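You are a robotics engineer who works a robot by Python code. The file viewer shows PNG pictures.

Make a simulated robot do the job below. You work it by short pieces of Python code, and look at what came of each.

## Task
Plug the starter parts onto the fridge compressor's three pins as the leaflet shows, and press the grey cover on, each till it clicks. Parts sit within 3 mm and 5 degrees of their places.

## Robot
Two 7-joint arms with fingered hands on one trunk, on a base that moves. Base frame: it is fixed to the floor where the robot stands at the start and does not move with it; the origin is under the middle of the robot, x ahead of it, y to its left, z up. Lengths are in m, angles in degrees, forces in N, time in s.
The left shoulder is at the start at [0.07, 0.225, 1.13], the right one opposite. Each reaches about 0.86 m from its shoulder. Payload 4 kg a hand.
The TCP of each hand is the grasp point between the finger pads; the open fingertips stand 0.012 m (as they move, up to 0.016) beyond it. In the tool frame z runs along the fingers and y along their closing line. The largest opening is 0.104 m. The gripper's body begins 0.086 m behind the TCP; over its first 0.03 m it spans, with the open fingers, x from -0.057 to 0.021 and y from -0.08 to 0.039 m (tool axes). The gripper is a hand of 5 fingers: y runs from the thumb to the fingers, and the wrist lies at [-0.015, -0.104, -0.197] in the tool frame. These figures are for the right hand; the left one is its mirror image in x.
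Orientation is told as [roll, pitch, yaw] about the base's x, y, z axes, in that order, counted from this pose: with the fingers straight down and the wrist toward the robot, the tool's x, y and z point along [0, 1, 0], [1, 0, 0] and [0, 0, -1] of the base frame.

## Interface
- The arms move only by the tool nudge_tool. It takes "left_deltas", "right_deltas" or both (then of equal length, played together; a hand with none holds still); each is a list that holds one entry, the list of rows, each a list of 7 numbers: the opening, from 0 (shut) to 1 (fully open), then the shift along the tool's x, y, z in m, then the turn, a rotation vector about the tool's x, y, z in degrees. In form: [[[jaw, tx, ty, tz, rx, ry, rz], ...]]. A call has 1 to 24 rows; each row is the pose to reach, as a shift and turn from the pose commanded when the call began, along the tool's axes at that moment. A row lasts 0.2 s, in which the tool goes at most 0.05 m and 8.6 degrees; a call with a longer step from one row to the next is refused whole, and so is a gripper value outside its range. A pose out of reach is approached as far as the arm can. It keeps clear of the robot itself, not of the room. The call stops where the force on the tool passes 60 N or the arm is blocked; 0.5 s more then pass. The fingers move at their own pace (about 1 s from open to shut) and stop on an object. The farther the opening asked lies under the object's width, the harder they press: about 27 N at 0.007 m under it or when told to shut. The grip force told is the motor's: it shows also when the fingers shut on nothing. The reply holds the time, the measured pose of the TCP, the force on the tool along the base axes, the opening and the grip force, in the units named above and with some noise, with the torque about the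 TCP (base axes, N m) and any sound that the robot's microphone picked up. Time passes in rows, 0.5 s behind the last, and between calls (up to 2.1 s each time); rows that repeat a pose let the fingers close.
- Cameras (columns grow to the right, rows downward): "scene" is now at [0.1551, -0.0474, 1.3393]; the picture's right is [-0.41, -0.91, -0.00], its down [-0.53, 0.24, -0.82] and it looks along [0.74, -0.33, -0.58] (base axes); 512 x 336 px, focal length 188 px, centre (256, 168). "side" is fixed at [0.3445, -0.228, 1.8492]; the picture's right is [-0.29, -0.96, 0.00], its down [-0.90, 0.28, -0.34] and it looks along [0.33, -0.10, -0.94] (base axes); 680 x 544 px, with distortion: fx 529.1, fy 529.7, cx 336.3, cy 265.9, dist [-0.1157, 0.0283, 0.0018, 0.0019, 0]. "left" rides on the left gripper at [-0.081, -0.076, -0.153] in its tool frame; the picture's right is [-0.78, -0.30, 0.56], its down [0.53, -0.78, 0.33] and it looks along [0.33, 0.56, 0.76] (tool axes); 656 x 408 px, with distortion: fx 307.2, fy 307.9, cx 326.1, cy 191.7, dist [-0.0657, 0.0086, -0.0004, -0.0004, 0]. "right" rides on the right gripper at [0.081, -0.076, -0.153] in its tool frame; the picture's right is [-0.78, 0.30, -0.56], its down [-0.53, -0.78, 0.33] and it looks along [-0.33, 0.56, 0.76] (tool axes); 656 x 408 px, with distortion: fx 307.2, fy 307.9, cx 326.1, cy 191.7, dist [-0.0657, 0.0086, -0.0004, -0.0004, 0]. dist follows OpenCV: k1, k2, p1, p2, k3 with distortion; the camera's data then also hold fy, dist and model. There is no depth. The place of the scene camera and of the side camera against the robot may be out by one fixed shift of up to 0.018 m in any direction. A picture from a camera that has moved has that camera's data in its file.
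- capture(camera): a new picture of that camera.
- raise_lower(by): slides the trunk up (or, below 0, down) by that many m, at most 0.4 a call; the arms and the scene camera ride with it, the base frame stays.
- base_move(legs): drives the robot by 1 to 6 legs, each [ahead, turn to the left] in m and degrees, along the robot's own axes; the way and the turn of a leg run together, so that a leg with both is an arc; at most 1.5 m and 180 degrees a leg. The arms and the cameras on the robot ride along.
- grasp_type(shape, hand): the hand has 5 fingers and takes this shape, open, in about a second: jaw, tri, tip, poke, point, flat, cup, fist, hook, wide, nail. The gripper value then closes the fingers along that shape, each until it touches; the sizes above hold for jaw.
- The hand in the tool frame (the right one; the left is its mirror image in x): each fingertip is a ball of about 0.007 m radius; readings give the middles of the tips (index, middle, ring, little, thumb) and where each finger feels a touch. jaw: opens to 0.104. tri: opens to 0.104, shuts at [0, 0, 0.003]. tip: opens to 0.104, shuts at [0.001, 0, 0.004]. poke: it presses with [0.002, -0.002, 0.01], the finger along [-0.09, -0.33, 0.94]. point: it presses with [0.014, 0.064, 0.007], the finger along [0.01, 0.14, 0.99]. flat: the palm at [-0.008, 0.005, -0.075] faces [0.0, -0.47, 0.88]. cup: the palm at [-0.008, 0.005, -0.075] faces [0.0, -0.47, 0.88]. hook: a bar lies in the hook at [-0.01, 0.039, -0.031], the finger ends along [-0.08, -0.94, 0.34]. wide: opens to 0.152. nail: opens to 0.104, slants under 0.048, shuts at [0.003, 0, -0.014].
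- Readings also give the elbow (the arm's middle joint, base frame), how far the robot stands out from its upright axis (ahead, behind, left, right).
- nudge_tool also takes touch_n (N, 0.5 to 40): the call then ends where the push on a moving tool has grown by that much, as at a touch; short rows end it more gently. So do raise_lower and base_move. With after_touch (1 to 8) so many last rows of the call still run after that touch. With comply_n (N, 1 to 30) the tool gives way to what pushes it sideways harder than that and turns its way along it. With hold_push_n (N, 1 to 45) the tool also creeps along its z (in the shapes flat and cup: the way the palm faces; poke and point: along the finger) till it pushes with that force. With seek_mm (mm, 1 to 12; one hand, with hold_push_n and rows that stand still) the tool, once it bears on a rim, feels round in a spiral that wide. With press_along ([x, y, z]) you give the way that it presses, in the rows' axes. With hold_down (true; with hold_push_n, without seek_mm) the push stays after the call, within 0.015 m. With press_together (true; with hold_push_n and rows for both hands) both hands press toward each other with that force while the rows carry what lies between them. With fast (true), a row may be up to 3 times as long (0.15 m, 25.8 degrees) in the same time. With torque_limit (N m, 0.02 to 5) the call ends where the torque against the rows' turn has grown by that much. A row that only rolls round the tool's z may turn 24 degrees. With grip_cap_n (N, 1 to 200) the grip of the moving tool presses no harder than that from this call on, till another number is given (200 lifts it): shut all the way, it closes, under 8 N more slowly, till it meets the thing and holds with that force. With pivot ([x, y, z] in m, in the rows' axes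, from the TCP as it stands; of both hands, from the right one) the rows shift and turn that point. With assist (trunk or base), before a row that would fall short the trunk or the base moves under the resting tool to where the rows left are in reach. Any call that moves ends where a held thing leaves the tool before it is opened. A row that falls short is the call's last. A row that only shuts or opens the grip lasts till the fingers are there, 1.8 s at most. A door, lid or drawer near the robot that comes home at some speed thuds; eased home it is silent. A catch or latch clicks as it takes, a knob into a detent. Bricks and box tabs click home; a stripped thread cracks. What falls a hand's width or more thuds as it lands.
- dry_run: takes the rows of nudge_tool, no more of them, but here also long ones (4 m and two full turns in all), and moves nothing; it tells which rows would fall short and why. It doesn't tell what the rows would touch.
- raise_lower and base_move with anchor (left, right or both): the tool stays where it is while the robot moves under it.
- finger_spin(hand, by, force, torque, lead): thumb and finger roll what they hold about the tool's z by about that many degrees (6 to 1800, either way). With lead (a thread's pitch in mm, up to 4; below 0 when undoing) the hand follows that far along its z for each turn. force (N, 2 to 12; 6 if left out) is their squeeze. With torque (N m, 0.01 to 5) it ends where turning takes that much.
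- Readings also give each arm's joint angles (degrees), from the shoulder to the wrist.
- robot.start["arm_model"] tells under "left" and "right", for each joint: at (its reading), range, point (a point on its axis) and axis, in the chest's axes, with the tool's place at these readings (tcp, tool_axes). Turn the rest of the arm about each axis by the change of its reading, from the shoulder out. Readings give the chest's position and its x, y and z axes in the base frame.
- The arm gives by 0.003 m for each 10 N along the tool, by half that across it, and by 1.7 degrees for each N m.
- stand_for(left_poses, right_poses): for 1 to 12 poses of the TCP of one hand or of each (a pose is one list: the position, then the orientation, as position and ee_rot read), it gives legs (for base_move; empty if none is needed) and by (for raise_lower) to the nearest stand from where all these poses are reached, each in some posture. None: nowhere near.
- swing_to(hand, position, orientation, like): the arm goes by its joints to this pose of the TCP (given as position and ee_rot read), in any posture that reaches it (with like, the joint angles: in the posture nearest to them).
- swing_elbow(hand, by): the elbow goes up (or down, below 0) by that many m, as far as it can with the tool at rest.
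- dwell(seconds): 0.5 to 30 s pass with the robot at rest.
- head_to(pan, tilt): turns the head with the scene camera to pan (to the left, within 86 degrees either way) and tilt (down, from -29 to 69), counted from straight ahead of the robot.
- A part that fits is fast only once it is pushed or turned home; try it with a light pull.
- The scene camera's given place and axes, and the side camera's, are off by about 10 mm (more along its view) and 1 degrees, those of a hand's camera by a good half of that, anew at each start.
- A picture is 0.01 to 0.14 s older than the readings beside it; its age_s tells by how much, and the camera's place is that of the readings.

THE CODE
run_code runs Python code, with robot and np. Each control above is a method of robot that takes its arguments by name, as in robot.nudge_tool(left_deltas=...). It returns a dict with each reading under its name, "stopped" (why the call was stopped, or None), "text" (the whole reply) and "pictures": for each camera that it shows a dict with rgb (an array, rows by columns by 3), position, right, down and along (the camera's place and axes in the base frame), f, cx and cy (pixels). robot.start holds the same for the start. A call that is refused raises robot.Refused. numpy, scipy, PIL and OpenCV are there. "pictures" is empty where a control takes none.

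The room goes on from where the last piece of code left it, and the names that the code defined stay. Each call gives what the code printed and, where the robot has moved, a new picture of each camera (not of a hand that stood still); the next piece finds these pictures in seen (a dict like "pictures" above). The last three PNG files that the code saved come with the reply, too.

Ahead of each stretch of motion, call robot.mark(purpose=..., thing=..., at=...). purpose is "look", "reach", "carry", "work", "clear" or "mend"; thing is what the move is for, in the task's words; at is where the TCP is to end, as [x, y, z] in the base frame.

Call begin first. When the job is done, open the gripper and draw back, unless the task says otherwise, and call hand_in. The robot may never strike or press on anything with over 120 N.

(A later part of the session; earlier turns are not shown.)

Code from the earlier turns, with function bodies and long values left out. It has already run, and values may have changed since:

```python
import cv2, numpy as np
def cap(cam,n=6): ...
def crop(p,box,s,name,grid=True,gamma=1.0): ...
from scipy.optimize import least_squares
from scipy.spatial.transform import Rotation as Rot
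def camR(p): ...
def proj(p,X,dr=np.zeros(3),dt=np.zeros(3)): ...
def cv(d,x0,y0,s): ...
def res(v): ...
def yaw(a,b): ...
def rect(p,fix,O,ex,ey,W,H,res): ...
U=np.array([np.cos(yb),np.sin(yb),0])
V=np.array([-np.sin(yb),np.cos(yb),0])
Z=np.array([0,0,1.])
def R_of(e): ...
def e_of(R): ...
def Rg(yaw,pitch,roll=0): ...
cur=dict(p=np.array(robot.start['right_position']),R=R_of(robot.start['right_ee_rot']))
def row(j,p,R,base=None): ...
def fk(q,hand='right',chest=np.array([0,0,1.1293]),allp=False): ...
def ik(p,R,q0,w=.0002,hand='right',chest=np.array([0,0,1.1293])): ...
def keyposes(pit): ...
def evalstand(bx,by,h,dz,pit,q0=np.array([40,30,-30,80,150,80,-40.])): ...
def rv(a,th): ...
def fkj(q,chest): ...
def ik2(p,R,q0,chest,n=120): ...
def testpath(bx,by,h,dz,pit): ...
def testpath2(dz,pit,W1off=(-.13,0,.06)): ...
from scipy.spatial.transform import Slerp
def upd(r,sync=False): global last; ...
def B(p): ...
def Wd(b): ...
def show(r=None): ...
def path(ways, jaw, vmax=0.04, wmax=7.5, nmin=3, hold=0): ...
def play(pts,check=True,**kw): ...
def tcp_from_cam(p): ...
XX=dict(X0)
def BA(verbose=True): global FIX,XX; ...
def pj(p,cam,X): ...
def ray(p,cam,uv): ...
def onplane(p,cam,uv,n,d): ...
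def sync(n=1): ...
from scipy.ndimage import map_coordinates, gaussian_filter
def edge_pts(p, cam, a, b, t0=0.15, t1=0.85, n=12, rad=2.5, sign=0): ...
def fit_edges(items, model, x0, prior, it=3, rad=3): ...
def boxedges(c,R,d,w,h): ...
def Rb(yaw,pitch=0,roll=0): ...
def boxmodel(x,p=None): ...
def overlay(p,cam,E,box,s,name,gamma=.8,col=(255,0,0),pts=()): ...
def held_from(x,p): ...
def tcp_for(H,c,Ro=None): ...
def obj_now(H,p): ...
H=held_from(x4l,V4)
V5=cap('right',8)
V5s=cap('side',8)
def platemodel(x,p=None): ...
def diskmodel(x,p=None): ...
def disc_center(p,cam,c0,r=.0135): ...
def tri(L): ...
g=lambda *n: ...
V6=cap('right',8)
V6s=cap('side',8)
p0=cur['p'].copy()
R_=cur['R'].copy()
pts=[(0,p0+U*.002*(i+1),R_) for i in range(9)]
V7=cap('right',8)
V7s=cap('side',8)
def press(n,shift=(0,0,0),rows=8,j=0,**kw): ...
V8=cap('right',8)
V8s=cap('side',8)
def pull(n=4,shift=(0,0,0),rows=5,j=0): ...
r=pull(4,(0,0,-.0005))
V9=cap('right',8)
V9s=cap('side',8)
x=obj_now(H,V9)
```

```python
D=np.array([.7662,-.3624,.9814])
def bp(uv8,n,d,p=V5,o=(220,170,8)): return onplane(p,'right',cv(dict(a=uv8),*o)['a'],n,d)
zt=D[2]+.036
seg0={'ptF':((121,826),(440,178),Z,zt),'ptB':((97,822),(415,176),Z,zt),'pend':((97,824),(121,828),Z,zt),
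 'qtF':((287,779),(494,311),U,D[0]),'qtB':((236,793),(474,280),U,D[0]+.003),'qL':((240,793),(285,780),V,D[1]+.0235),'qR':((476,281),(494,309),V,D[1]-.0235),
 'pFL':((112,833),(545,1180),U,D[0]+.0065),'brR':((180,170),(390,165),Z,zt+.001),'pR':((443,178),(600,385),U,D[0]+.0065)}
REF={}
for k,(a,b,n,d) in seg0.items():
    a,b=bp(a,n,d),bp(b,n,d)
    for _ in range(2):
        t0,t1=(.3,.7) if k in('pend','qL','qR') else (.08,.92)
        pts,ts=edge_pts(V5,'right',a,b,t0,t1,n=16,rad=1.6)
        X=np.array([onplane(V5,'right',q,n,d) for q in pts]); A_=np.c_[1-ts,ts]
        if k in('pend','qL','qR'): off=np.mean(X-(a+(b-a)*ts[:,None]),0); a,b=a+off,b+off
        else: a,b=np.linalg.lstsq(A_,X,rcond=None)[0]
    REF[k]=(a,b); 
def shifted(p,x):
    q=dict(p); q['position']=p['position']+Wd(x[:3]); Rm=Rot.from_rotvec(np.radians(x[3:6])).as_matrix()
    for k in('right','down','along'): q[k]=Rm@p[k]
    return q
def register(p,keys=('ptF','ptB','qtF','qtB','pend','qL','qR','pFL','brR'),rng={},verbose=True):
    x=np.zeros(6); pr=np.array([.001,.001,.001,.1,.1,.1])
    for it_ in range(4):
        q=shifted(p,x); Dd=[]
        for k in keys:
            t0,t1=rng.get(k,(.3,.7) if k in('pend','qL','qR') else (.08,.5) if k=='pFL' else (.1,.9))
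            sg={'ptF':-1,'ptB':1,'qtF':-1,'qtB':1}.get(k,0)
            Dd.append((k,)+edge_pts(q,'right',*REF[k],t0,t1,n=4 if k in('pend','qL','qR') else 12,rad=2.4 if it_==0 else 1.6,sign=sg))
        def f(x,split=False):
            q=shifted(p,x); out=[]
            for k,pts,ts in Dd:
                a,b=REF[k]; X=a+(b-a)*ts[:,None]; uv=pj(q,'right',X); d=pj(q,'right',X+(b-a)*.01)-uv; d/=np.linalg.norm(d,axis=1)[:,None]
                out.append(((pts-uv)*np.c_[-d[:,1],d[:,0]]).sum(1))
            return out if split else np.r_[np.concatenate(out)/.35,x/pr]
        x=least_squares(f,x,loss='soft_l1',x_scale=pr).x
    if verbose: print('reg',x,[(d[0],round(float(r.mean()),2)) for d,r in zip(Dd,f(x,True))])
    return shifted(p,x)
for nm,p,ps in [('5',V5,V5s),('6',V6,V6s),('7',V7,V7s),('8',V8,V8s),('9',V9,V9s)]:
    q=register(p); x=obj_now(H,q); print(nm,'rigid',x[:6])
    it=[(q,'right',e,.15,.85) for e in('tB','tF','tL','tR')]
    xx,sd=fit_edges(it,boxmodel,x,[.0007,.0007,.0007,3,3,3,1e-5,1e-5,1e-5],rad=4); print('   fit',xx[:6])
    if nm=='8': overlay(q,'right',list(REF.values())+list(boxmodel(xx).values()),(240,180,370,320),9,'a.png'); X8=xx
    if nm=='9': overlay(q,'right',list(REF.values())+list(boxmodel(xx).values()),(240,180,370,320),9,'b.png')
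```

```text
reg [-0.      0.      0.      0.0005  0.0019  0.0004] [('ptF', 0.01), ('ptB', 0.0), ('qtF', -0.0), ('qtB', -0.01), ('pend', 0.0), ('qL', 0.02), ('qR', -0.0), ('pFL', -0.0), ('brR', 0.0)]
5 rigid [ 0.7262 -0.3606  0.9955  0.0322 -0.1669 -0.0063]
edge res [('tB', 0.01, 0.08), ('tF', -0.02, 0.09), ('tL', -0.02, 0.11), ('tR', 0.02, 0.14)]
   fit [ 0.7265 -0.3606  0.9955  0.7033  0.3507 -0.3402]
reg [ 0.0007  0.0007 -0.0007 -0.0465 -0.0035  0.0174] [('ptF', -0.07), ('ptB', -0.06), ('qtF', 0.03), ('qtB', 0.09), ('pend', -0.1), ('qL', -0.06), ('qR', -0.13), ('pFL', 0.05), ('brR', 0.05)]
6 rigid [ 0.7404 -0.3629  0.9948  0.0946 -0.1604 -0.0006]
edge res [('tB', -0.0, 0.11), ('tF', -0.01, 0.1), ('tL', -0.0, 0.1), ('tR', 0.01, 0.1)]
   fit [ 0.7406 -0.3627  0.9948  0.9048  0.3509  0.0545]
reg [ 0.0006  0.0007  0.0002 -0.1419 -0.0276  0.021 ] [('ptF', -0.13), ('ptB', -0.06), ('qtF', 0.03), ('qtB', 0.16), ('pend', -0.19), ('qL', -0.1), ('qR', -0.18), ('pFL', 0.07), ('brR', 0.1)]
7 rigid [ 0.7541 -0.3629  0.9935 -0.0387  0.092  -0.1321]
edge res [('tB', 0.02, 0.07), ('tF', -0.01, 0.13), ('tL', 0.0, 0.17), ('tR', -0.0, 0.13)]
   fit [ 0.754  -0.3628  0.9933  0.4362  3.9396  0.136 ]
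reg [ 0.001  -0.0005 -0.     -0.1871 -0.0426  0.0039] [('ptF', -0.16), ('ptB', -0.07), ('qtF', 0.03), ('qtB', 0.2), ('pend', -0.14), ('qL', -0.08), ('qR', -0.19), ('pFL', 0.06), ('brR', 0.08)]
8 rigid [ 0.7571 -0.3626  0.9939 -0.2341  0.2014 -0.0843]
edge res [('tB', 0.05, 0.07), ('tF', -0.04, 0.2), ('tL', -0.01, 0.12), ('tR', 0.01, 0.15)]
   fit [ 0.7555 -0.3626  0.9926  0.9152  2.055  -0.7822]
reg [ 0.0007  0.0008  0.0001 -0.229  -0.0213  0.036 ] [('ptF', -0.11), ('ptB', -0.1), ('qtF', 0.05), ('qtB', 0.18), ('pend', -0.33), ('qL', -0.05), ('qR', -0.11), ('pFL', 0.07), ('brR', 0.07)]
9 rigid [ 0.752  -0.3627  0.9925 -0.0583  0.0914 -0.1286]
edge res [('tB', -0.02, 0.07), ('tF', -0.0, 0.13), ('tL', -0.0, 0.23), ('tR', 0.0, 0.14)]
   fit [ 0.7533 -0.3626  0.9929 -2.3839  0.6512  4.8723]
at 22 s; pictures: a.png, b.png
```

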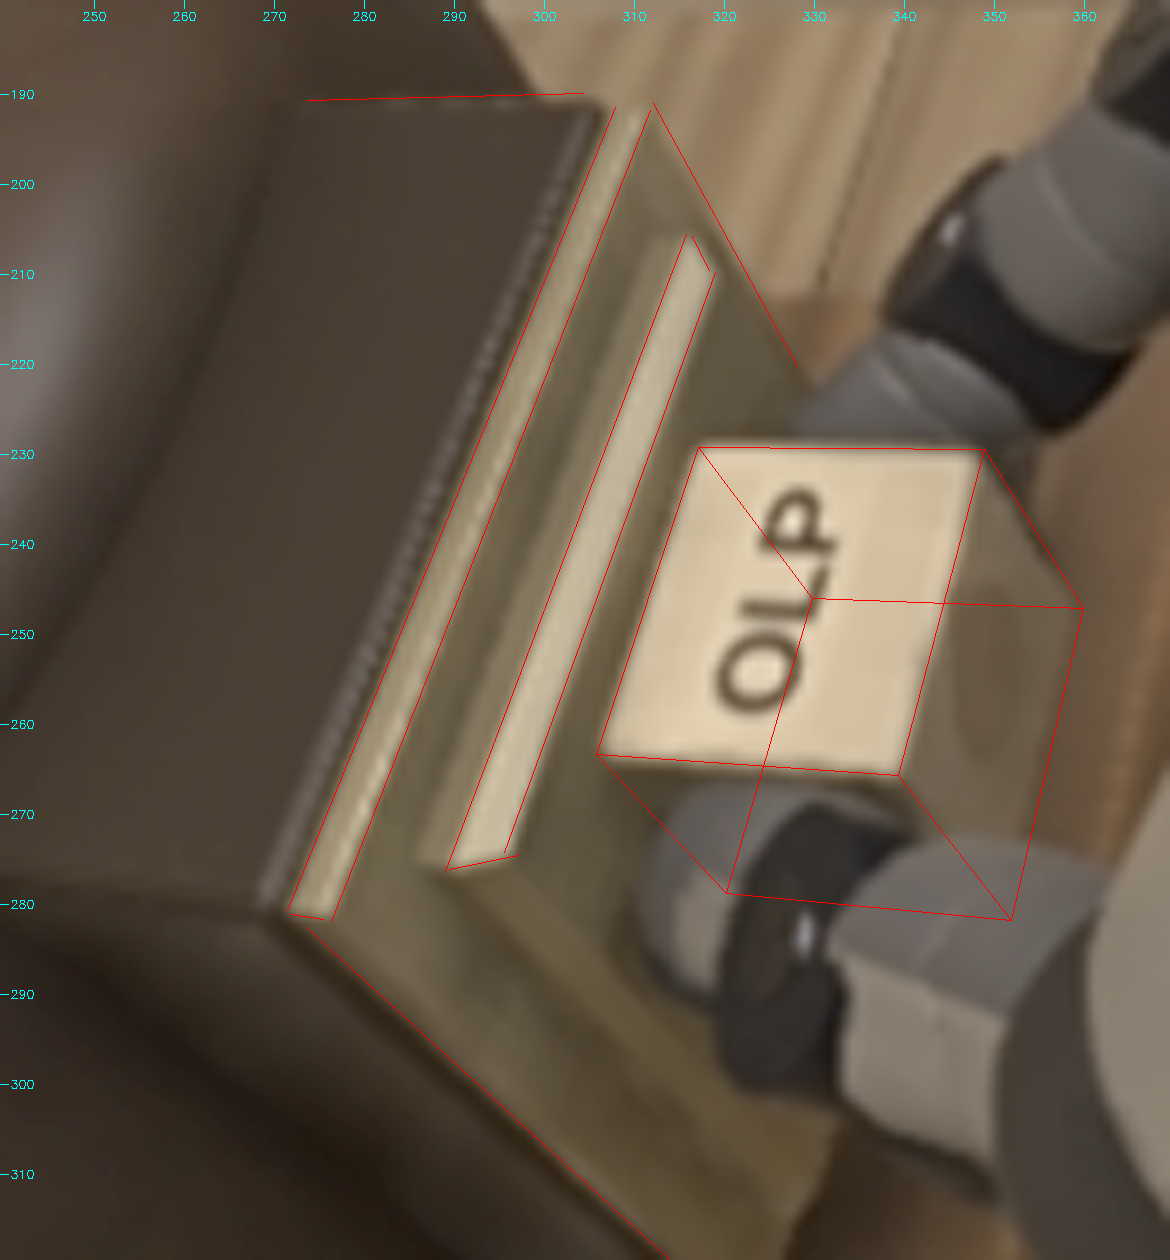

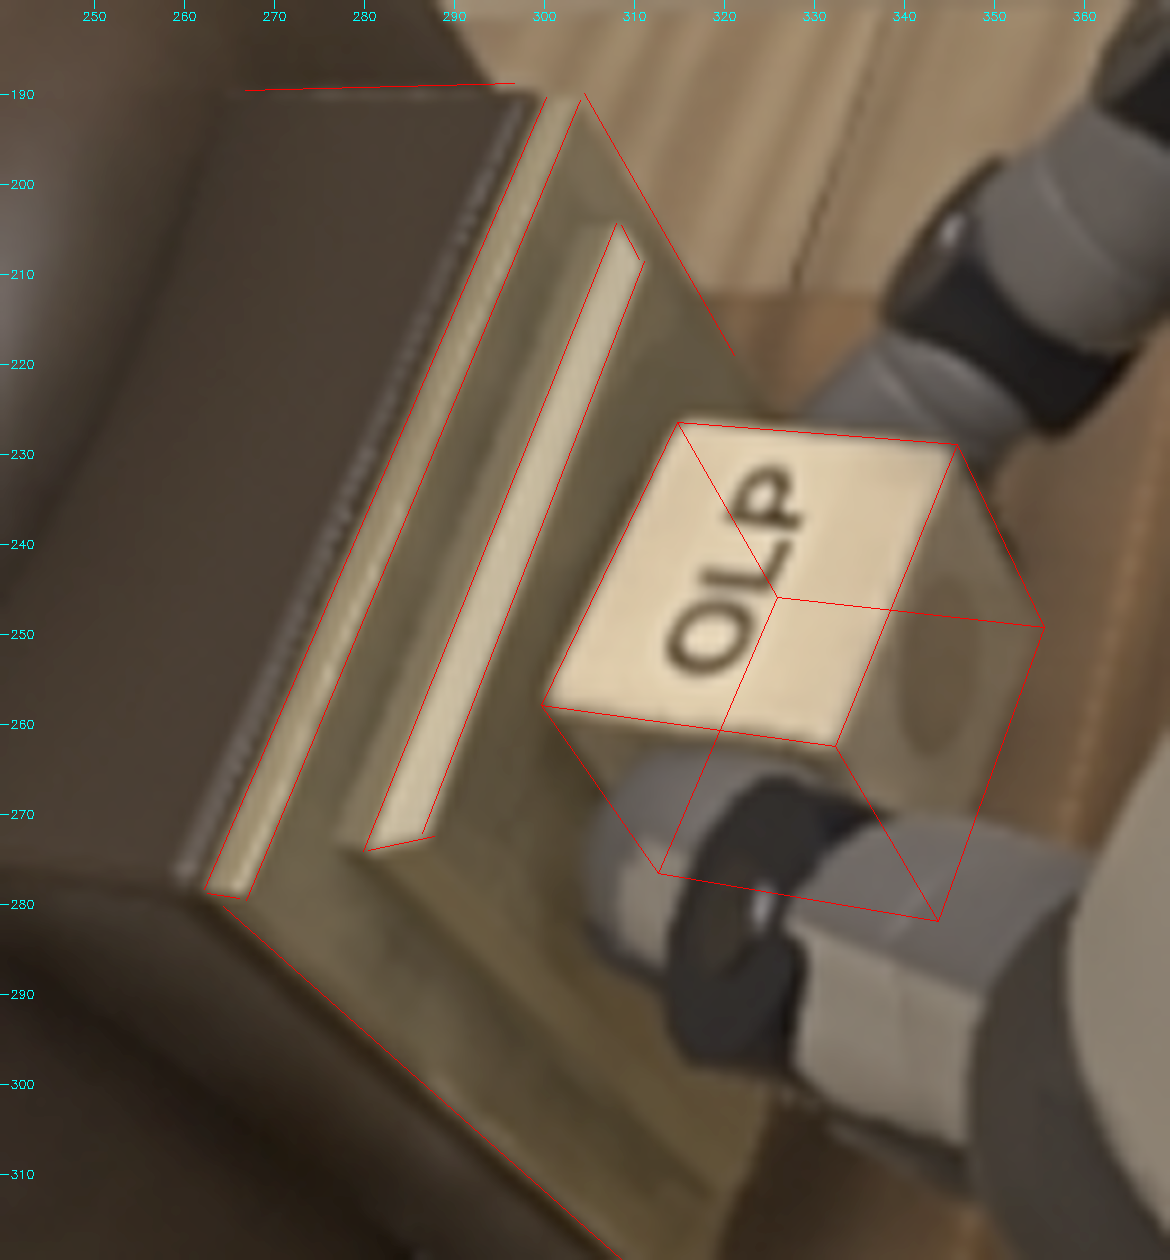

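```python
def rep(r): print([l for l in r['text'].split('\n') if not l.startswith(('left_','right_','right j','trunk','robot','stands','chest','head'))])
robot.mark(purpose='mend',thing='OLP (overload protector), draw clear after it popped loose',at=list(map(float,cur['p']-U*.010)))
r=play(path([(cur['p']+Wd([-.010,0,-.0008]),cur['R'])],0,vmax=.004,hold=2),check=False); rep(r)
def measure(H,edges=('tB','tF','tL','tR'),box=(240,180,370,320),reg={},prior=(.0007,.0007,.0007,3,3,3),side=True,rng={}):
    p=cap('right',6); q=register(p,**reg); x=obj_now(H,q); print('rigid',x[:6])
    it=[(q,'right',e)+rng.get(e,(.15,.85)) for e in edges]
    xx,sd=fit_edges(it,boxmodel,x,list(prior)+[1e-5]*3,rad=3.5); print('fit  ',xx[:6])
    overlay(q,'right',list(REF.values())+list(boxmodel(xx).values()),box,9,'a.png')
    ps=cap('side',6); overlay(ps,'side',boxmodel(xx),(420,205,490,275),15,'b.png')
    return q,ps,xx
V10,V10s,x10=measure(H)
```

```text
t 23.4 stopped None | uvz [ 0.7385 -0.3639  0.9968] rot [58.3, -0.6, -103.8] | cmd [ 0.7391 -0.3648  0.9943] | F uvz [ 0.4 -0.   0. ] T [0.0, 0.01, -0.02] open 0.017 grip 27.3 q [26.1, 31.2, -5.3, 93.8, -21.4, -79.1, 123.4]
   extra {'left_mean force': [0.08, 0.35, -0.15], 'right_mean force': [0.11, -0.23, -0.32], 'right_touch': [[0.0009, 0.0122, 0.0037], None, None, None, [0.002, -0.011, 0.0021]], "right joints allow a turn about the tool's z of": [210.0, -110.0]}
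['clock: 23.4']
reg [-0.0026  0.002   0.0009  0.0355 -0.5955 -0.1058] [('ptF', -0.03), ('ptB', -0.51), ('qtF', 1.07), ('qtB', -0.14), ('pend', 0.59), ('qL', 0.12), ('qR', -0.56), ('pFL', -0.2), ('brR', 0.24)]
rigid [ 0.7364 -0.3606  0.9956 -0.1835 -0.5084  0.1344]
edge res [('tB', -0.03, 0.11), ('tF', 0.01, 0.08), ('tL', 0.0, 0.17), ('tR', -0.0, 0.12)]
fit   [ 0.7375 -0.3605  0.9961 -2.2817 -0.9049  4.3817]
at 23 s; pictures: scene, right, side, a.png, b.png
```

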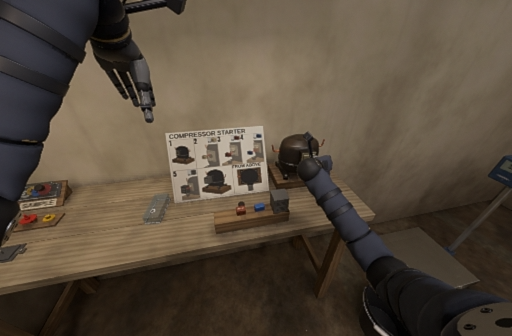

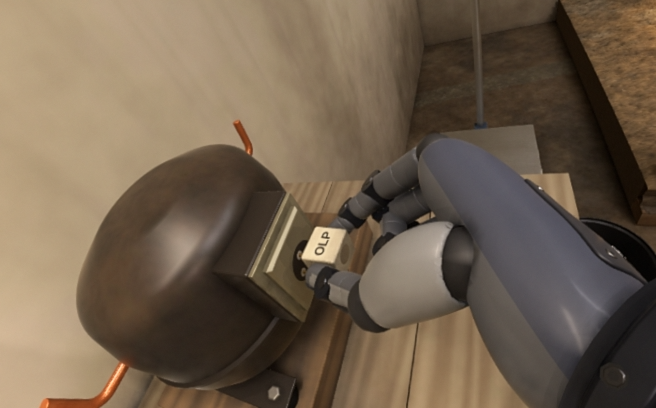

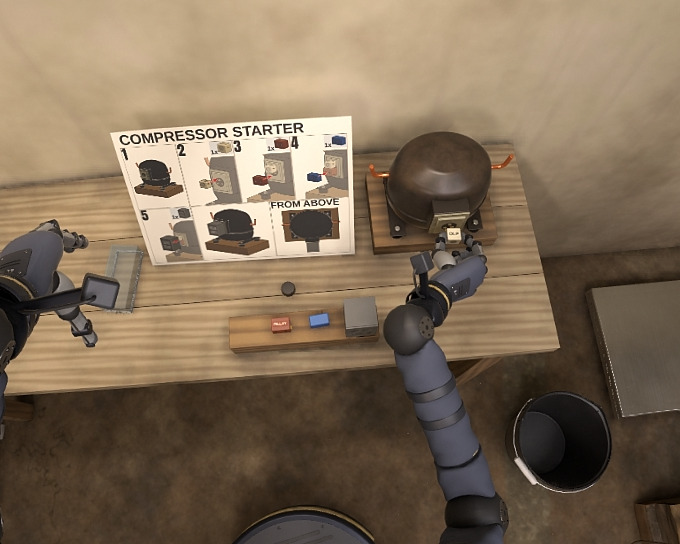

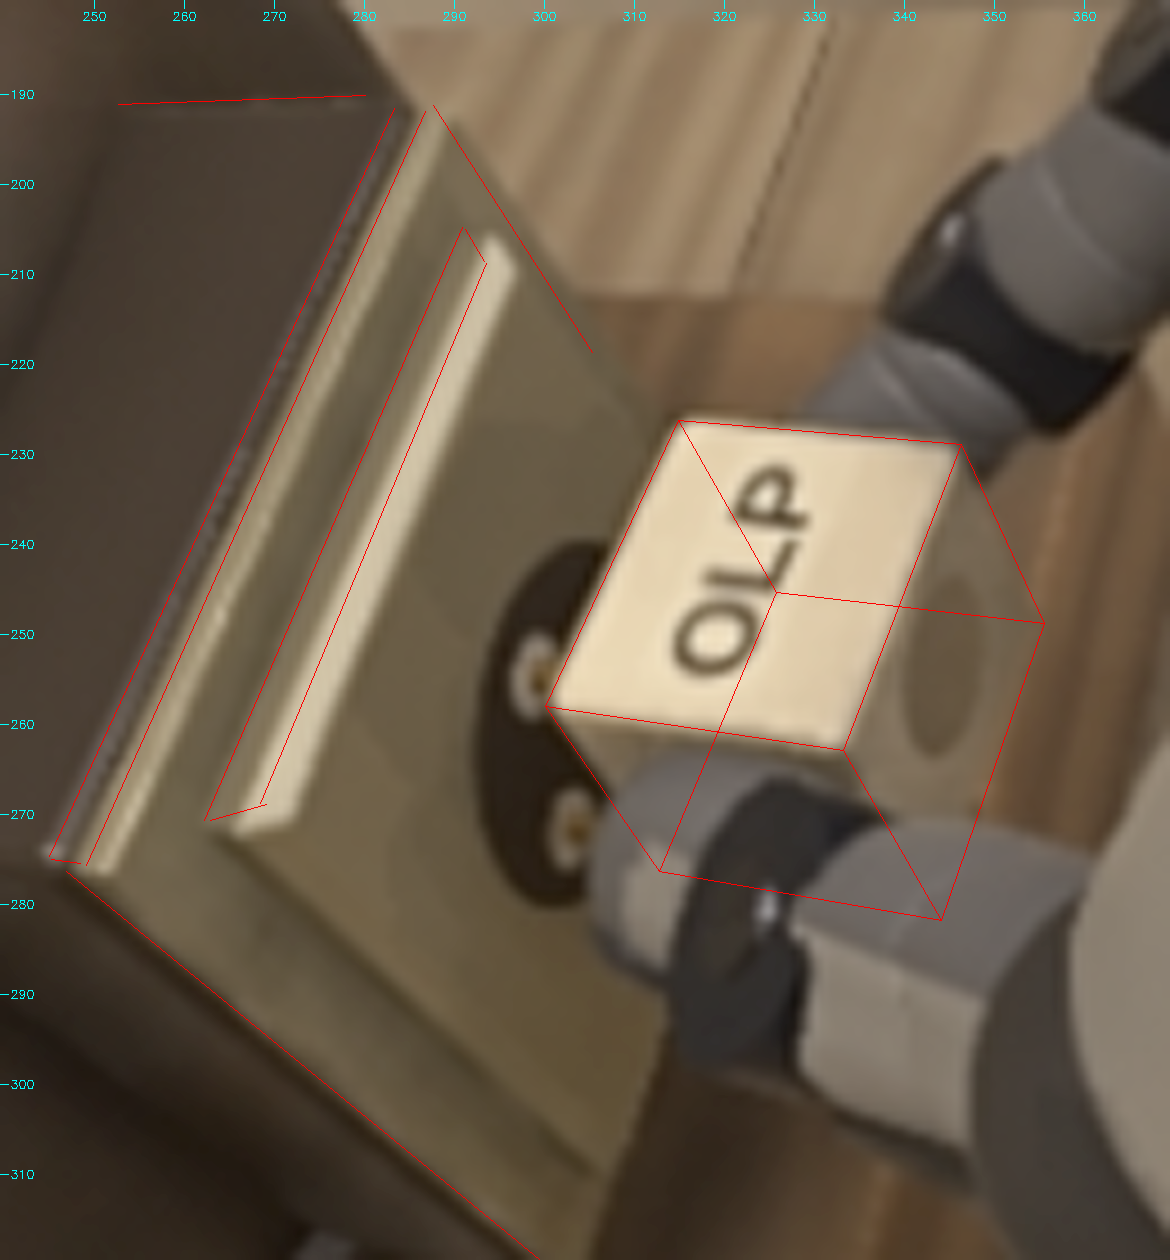

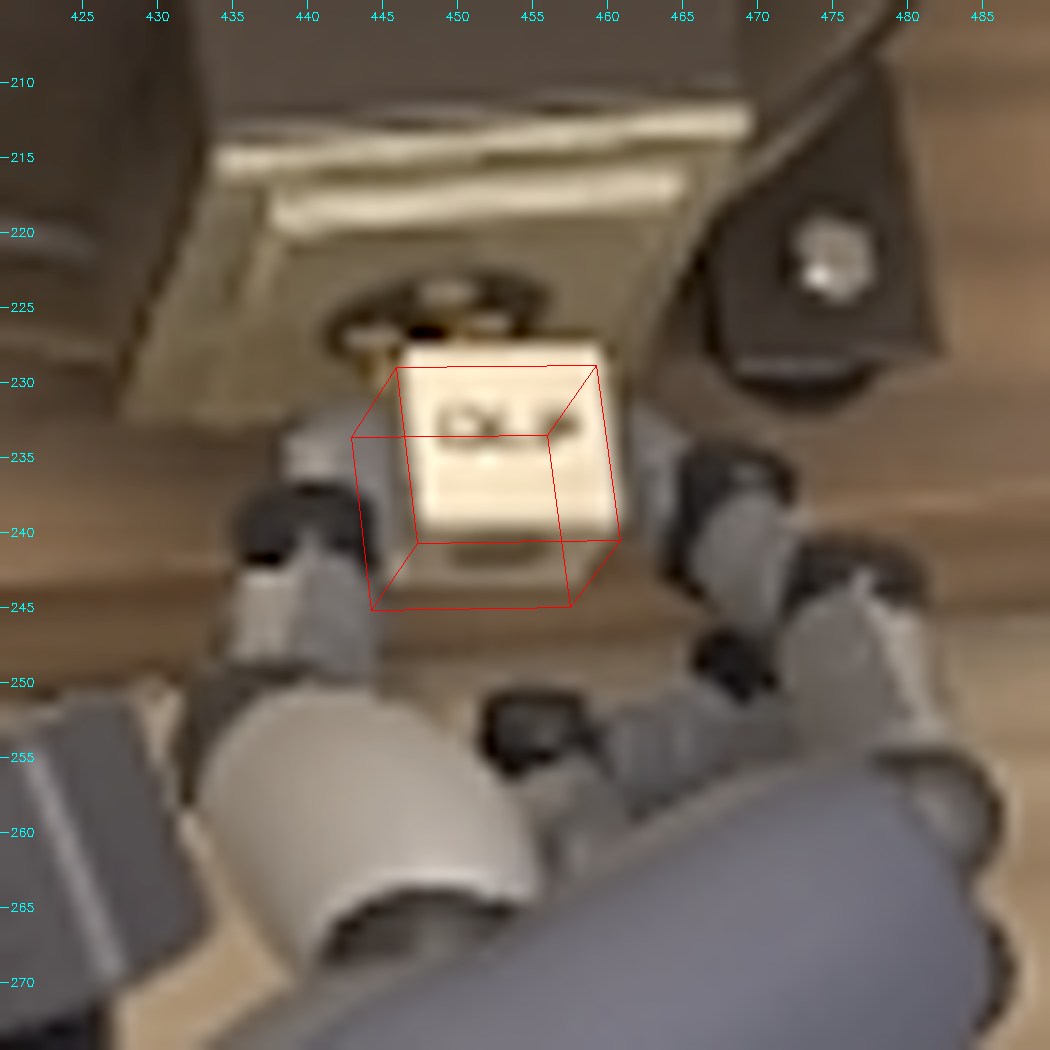

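```python
_register=register
def register(p,**kw):
    # coarse search on the two bright strips first
    im=gaussian_filter(p['rgb'].astype(float).mean(2),.6); best=None
    def samp(k,ts): a,b=REF[k]; return pj(p,'right',a+(b-a)*ts[:,None])
    ts=np.linspace(.02,.98,30); S=[]
    for k,sg in(('ptF',-1),('ptB',1),('qtF',-1),('qtB',1),('qL',0),('pend',0)):
        uv=samp(k,ts if sg else np.linspace(.2,.8,12)); d=uv[-1]-uv[0]; d/=np.linalg.norm(d); n=np.array([-d[1],d[0]])
        if not sg: sg=-1 if n[1]>0 else 1
        S.append((uv,n,sg))
    for dx in np.arange(-6,6.1,.5):
        for dy in np.arange(-6,6.1,.5):
            sc=0
            for uv,n,sg in S:
                a=uv+[dx,dy]+n*1.2; b=uv+[dx,dy]-n*1.2
                sc+=sg*(map_coordinates(im,[a[:,1],a[:,0]],order=1)-map_coordinates(im,[b[:,1],b[:,0]],order=1)).sum()
            if best is None or sc>best[0]: best=(sc,dx,dy)
    c=np.mean(REF['qtF'],0); uv=pj(p,'right',c)[0]; C,d0=ray(p,'right',uv); _,d1=ray(p,'right',uv+best[1:]); sh=-(d1-d0)*np.linalg.norm(c-C)
    print('coarse',best[1:],B(sh)); 
    return _register(shifted(p,np.r_[B(sh),0,0,0]),**kw)
V10,V10s,x10=measure(H)
```

```text
coarse (np.float64(4.0), np.float64(-0.5)) [0.002  0.0011 0.001 ]
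reg [ 0.0001  0.     -0.0003 -0.0548 -0.0162 -0.004 ] [('ptF', -0.06), ('ptB', -0.05), ('qtF', 0.04), ('qtB', 0.08), ('pend', -0.15), ('qL', -0.04), ('qR', -0.08), ('pFL', 0.05), ('brR', 0.07)]
rigid [ 0.7399 -0.3619  0.9948 -0.0812  0.0372 -0.0804]
edge res [('tB', -0.03, 0.11), ('tF', 0.01, 0.08), ('tL', 0.0, 0.17), ('tR', -0.0, 0.12)]
fit   [ 0.7409 -0.3618  0.9953 -2.1803 -0.3665  4.157 ]
at 23 s; pictures: a.png, b.png
```

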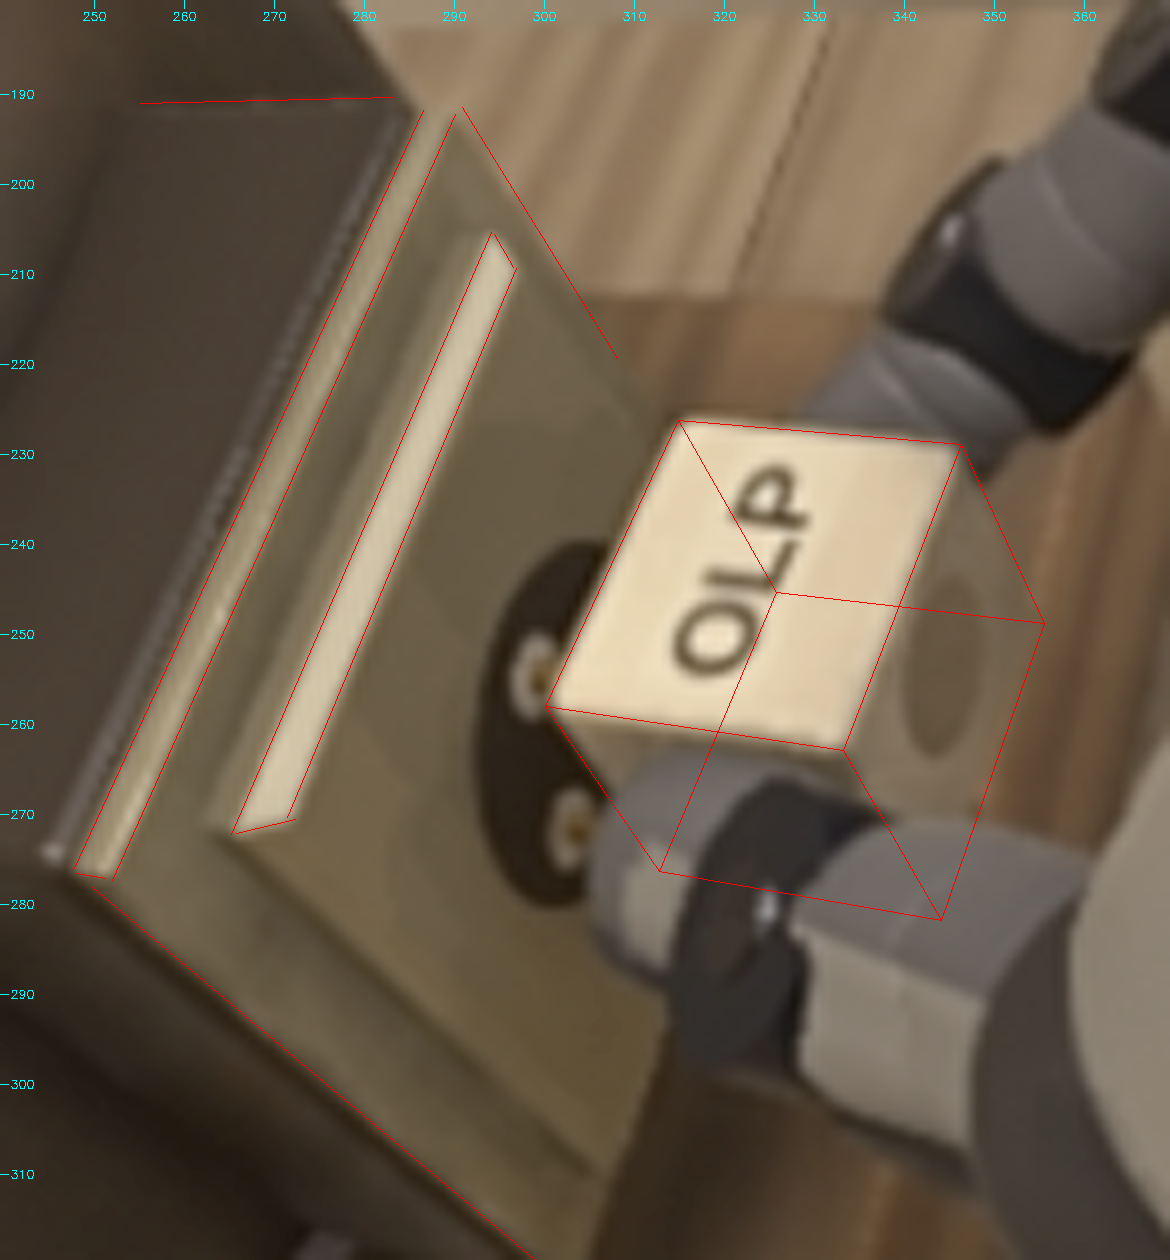

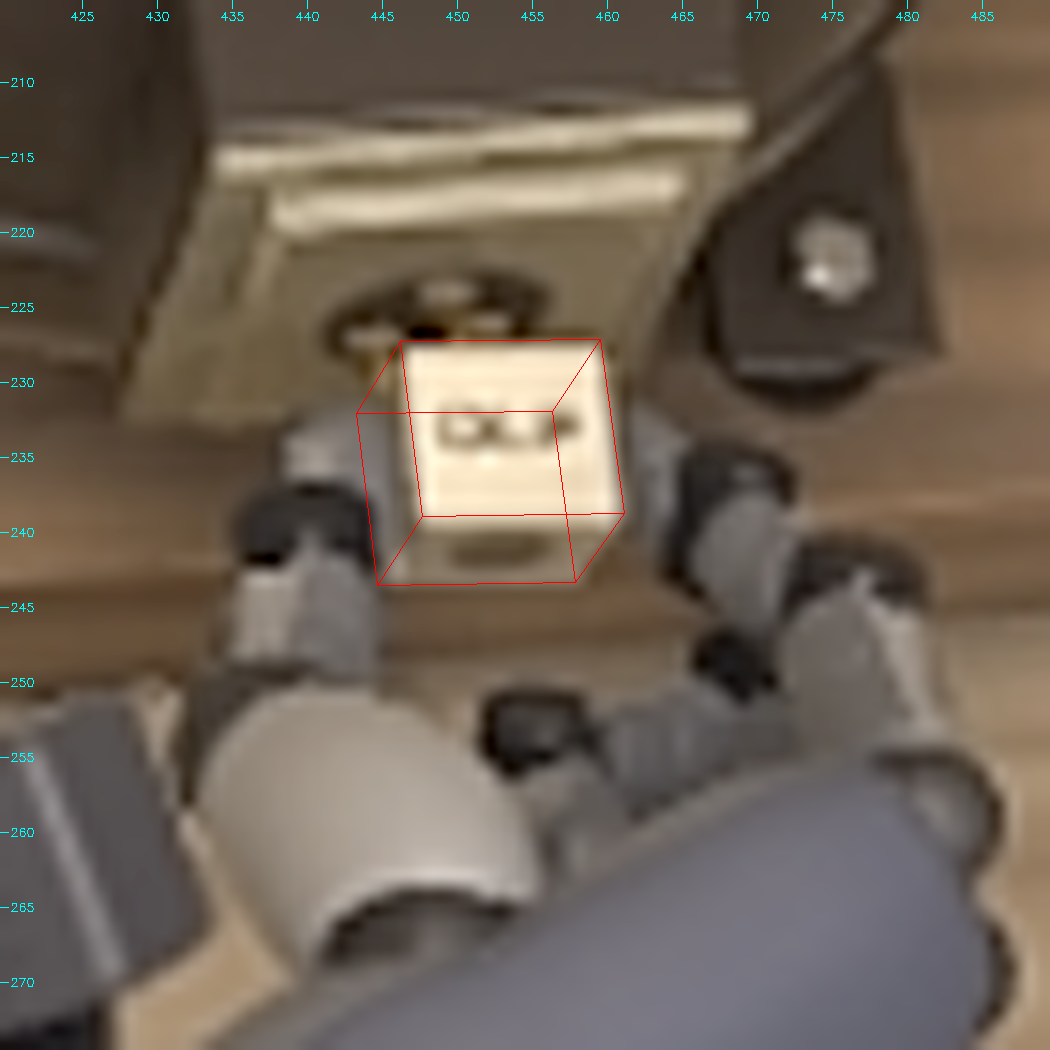

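```python
H=held_from(x10,V10); cur['p'],cur['R']=tcp_from_cam(V10)
Ro_=Rb(-.6,0,2)
T1,R1=tcp_for(H,[.743,-.3626,.9930],Ro_); T2,_=tcp_for(H,[.7585,-.3626,.9930],Ro_)
robot.mark(purpose='mend',thing='OLP (overload protector), press onto the top pin again',at=list(map(float,T2)))
pts=[(0,(cur['p']+T1)/2,R1),(0,T1,R1)]+[(0,T1+(T2-T1)*(i+1)/8,R1) for i in range(8)]
r=play(pts,check=False,touch_n=4); rep(r); print(r.get('right_touch'))
V11,V11s,x11=measure(H)
```

```text
t 25.6 stopped stopped in row 8 (right hand): the force on the tool changed by as much as was asked; the commanded pose now lies on the row's line, as far along as the tool got | uvz [ 0.7475 -0.3645  0.995 ] rot [57.9, -2.4, -102.5] | cmd [ 0.7475 -0.3645  0.995 ] | F uvz [-0.3  0.8  0.7] T [0.02, 0.03, 0.0] open 0.0172 grip 27.3 q [27.1, 31.5, -6.0, 91.3, -21.6, -76.6, 122.4]
   extra {'right_touch': [[-0.0004, 0.0115, 0.0046], None, None, None, [-0.0006, -0.0121, 0.0026]], "right joints allow a turn about the tool's z of": [210.0, -100.0], 'stopped in row 8 (right hand)': "the force on the tool changed by as much as was asked; the commanded pose now lies on the row's line, as far along as the tool got"}
['clock: 25.6', "stopped in row 8 (right hand): the force on the tool changed by as much as was asked; the commanded pose now lies on the row's line, as far along as the tool got"]
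[[-0.0004, 0.0115, 0.0046], None, None, None, [-0.0006, -0.0121, 0.0026]]
coarse (np.float64(1.0), np.float64(1.0)) [ 0.0005 -0.0003  0.0006]
reg [-0.001   0.0006  0.0006 -0.1278 -0.0525 -0.0207] [('ptF', -0.13), ('ptB', -0.14), ('qtF', 0.05), ('qtB', 0.16), ('pend', -0.13), ('qL', -0.06), ('qR', -0.24), ('pFL', 0.02), ('brR', 0.08)]
rigid [ 0.7508 -0.3631  0.9935 -0.7426 -0.1568  2.4387]
edge res [('tB', 0.04, 0.06), ('tF', -0.02, 0.08), ('tL', -0.0, 0.15), ('tR', 0.0, 0.12)]
fit   [ 0.75   -0.3631  0.9925  2.3391  0.8596 -2.6764]
at 26 s; pictures: scene, right, side, a.png, b.png
```

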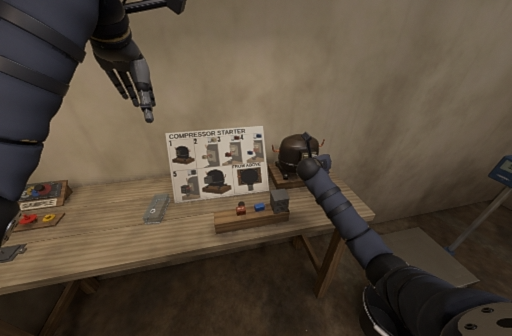

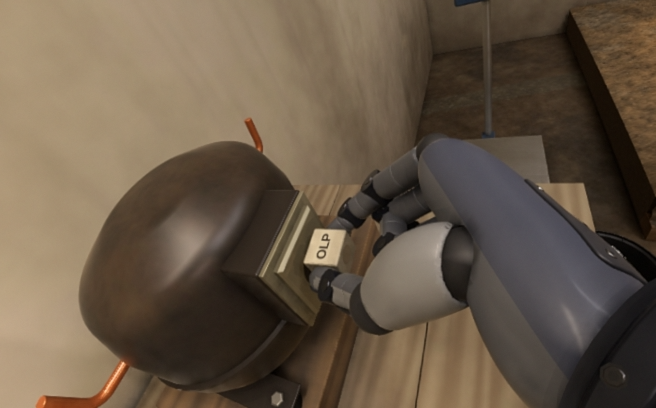

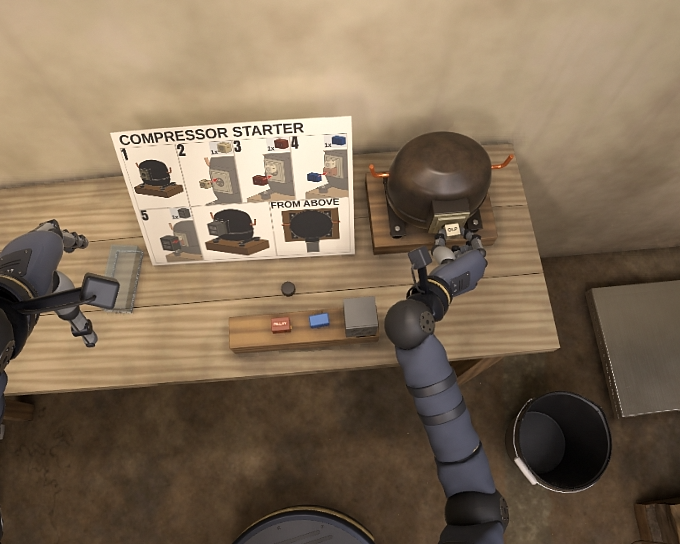

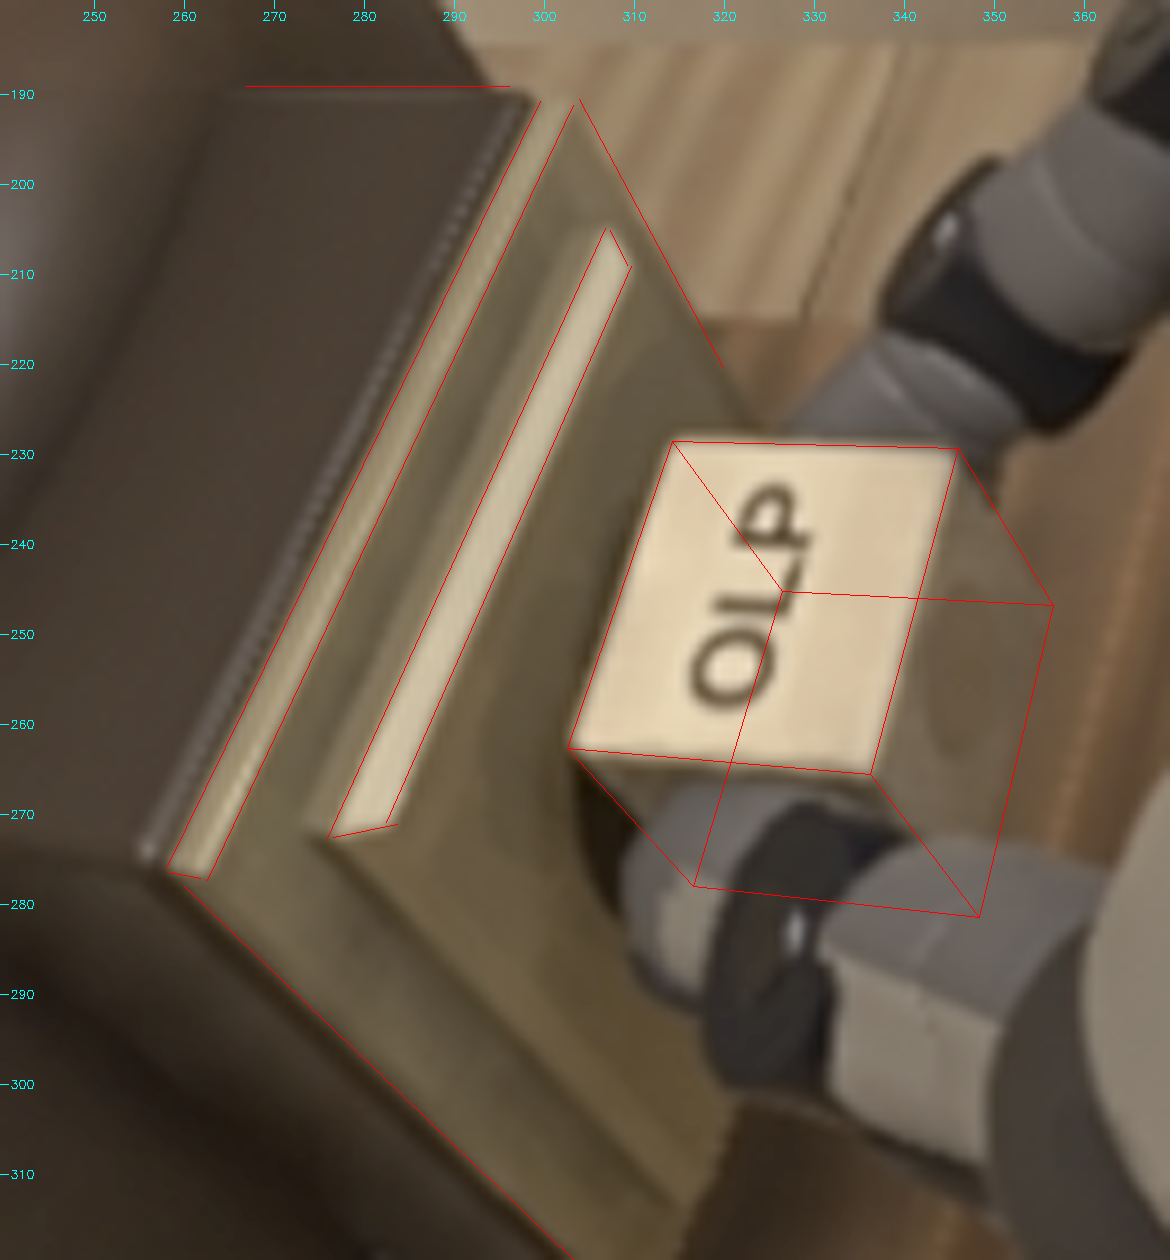

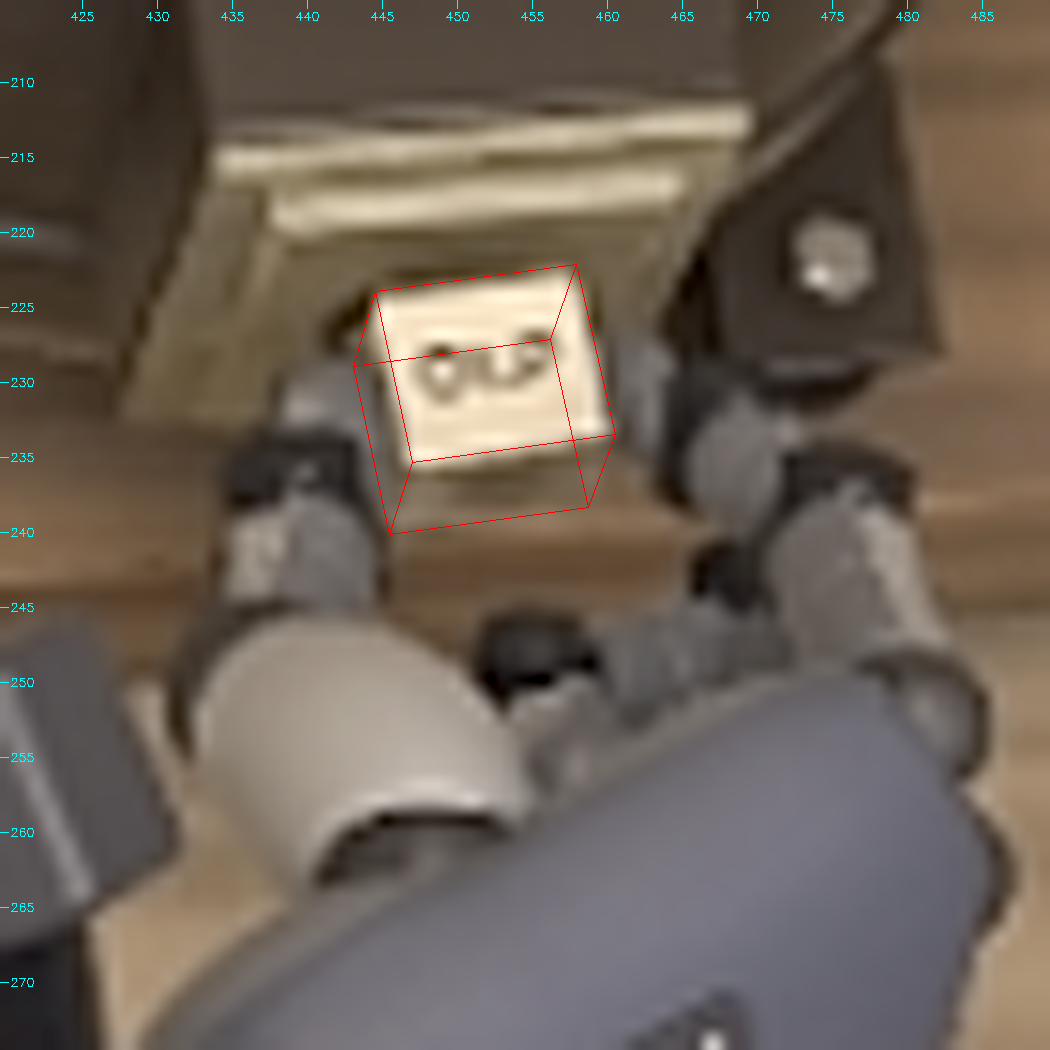

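```python
H=held_from(x11,V11); cur['p'],cur['R']=tcp_from_cam(V11)
T1,R1=tcp_for(H,[.7535,-.3628,.9925],Rb(.6,.6,-.3))
sl=Slerp([0,1],Rot.from_matrix([cur['R'],R1]))
pts=[(0,cur['p']+(T1-cur['p'])*s_,sl(s_).as_matrix()) for s_ in(.4,.75,1)]
r=play(pts,check=False,touch_n=12); rep(r)
r=press(16,rows=8); print(r.get('right_touch'))
V12,V12s,x12=measure(H,prior=(.001,.001,.001,3,3,3))
```

```text
t 26.5 stopped None | uvz [ 0.7508 -0.365   0.996 ] rot [58.0, -0.2, -103.9] | cmd [ 0.7515 -0.3627  0.995 ] | F uvz [-0.   0.5  0.6] T [-0.01, 0.02, 0.01] open 0.0172 grip 27.0 q [28.3, 30.4, -5.5, 90.1, -21.5, -77.5, 123.2]
   extra {'right_touch': [[-0.0003, 0.011, 0.0035], None, None, None, [0.0002, -0.0121, 0.0032]], "right joints allow a turn about the tool's z of": [210.0, -100.0]}
['clock: 26.5']
t 28.3 stopped None | uvz [ 0.755  -0.3644  0.9954] rot [57.7, -0.1, -104.2] | cmd [ 0.755  -0.3644  0.9954] | F uvz [-15.6   1.8   0.7] T [0.01, 0.02, 0.02] open 0.0172 grip 27.1 q [29.7, 29.9, -5.8, 88.2, -21.7, -77.2, 122.9]
   extra {'left_mean force': [-0.05, 0.33, 0.04], 'right_mean force': [-10.49, 3.91, 0.43], 'right_touch': [[0.0001, 0.0125, 0.0031], None, None, None, [-0.0012, -0.0116, 0.0021]], "right joints allow a turn about the tool's z of": [200.0, -100.0], 'heard': 'snap'}
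['clock: 28.3', 'heard: snap']
[[0.0001, 0.0125, 0.0031], None, None, None, [-0.0012, -0.0116, 0.0021]]
coarse (np.float64(1.5), np.float64(1.0)) [ 0.0008 -0.0002  0.0007]
reg [ 0.      0.     -0.0006 -0.0722 -0.0304 -0.0113] [('ptF', -0.22), ('ptB', -0.08), ('qtF', 0.05), ('qtB', 0.23), ('pend', -0.28), ('qL', -0.07), ('qR', -0.28), ('pFL', 0.08), ('brR', 0.09)]
rigid [ 0.7572 -0.3627  0.9929  0.7323  1.0596 -0.4508]
edge res [('tB', 0.03, 0.05), ('tF', -0.02, 0.18), ('tL', -0.0, 0.22), ('tR', 0.0, 0.13)]
fit   [ 0.7555 -0.363   0.9921  0.9658  0.7113 -0.6246]
at 28 s; pictures: scene, right, left, side, a.png, b.png
```

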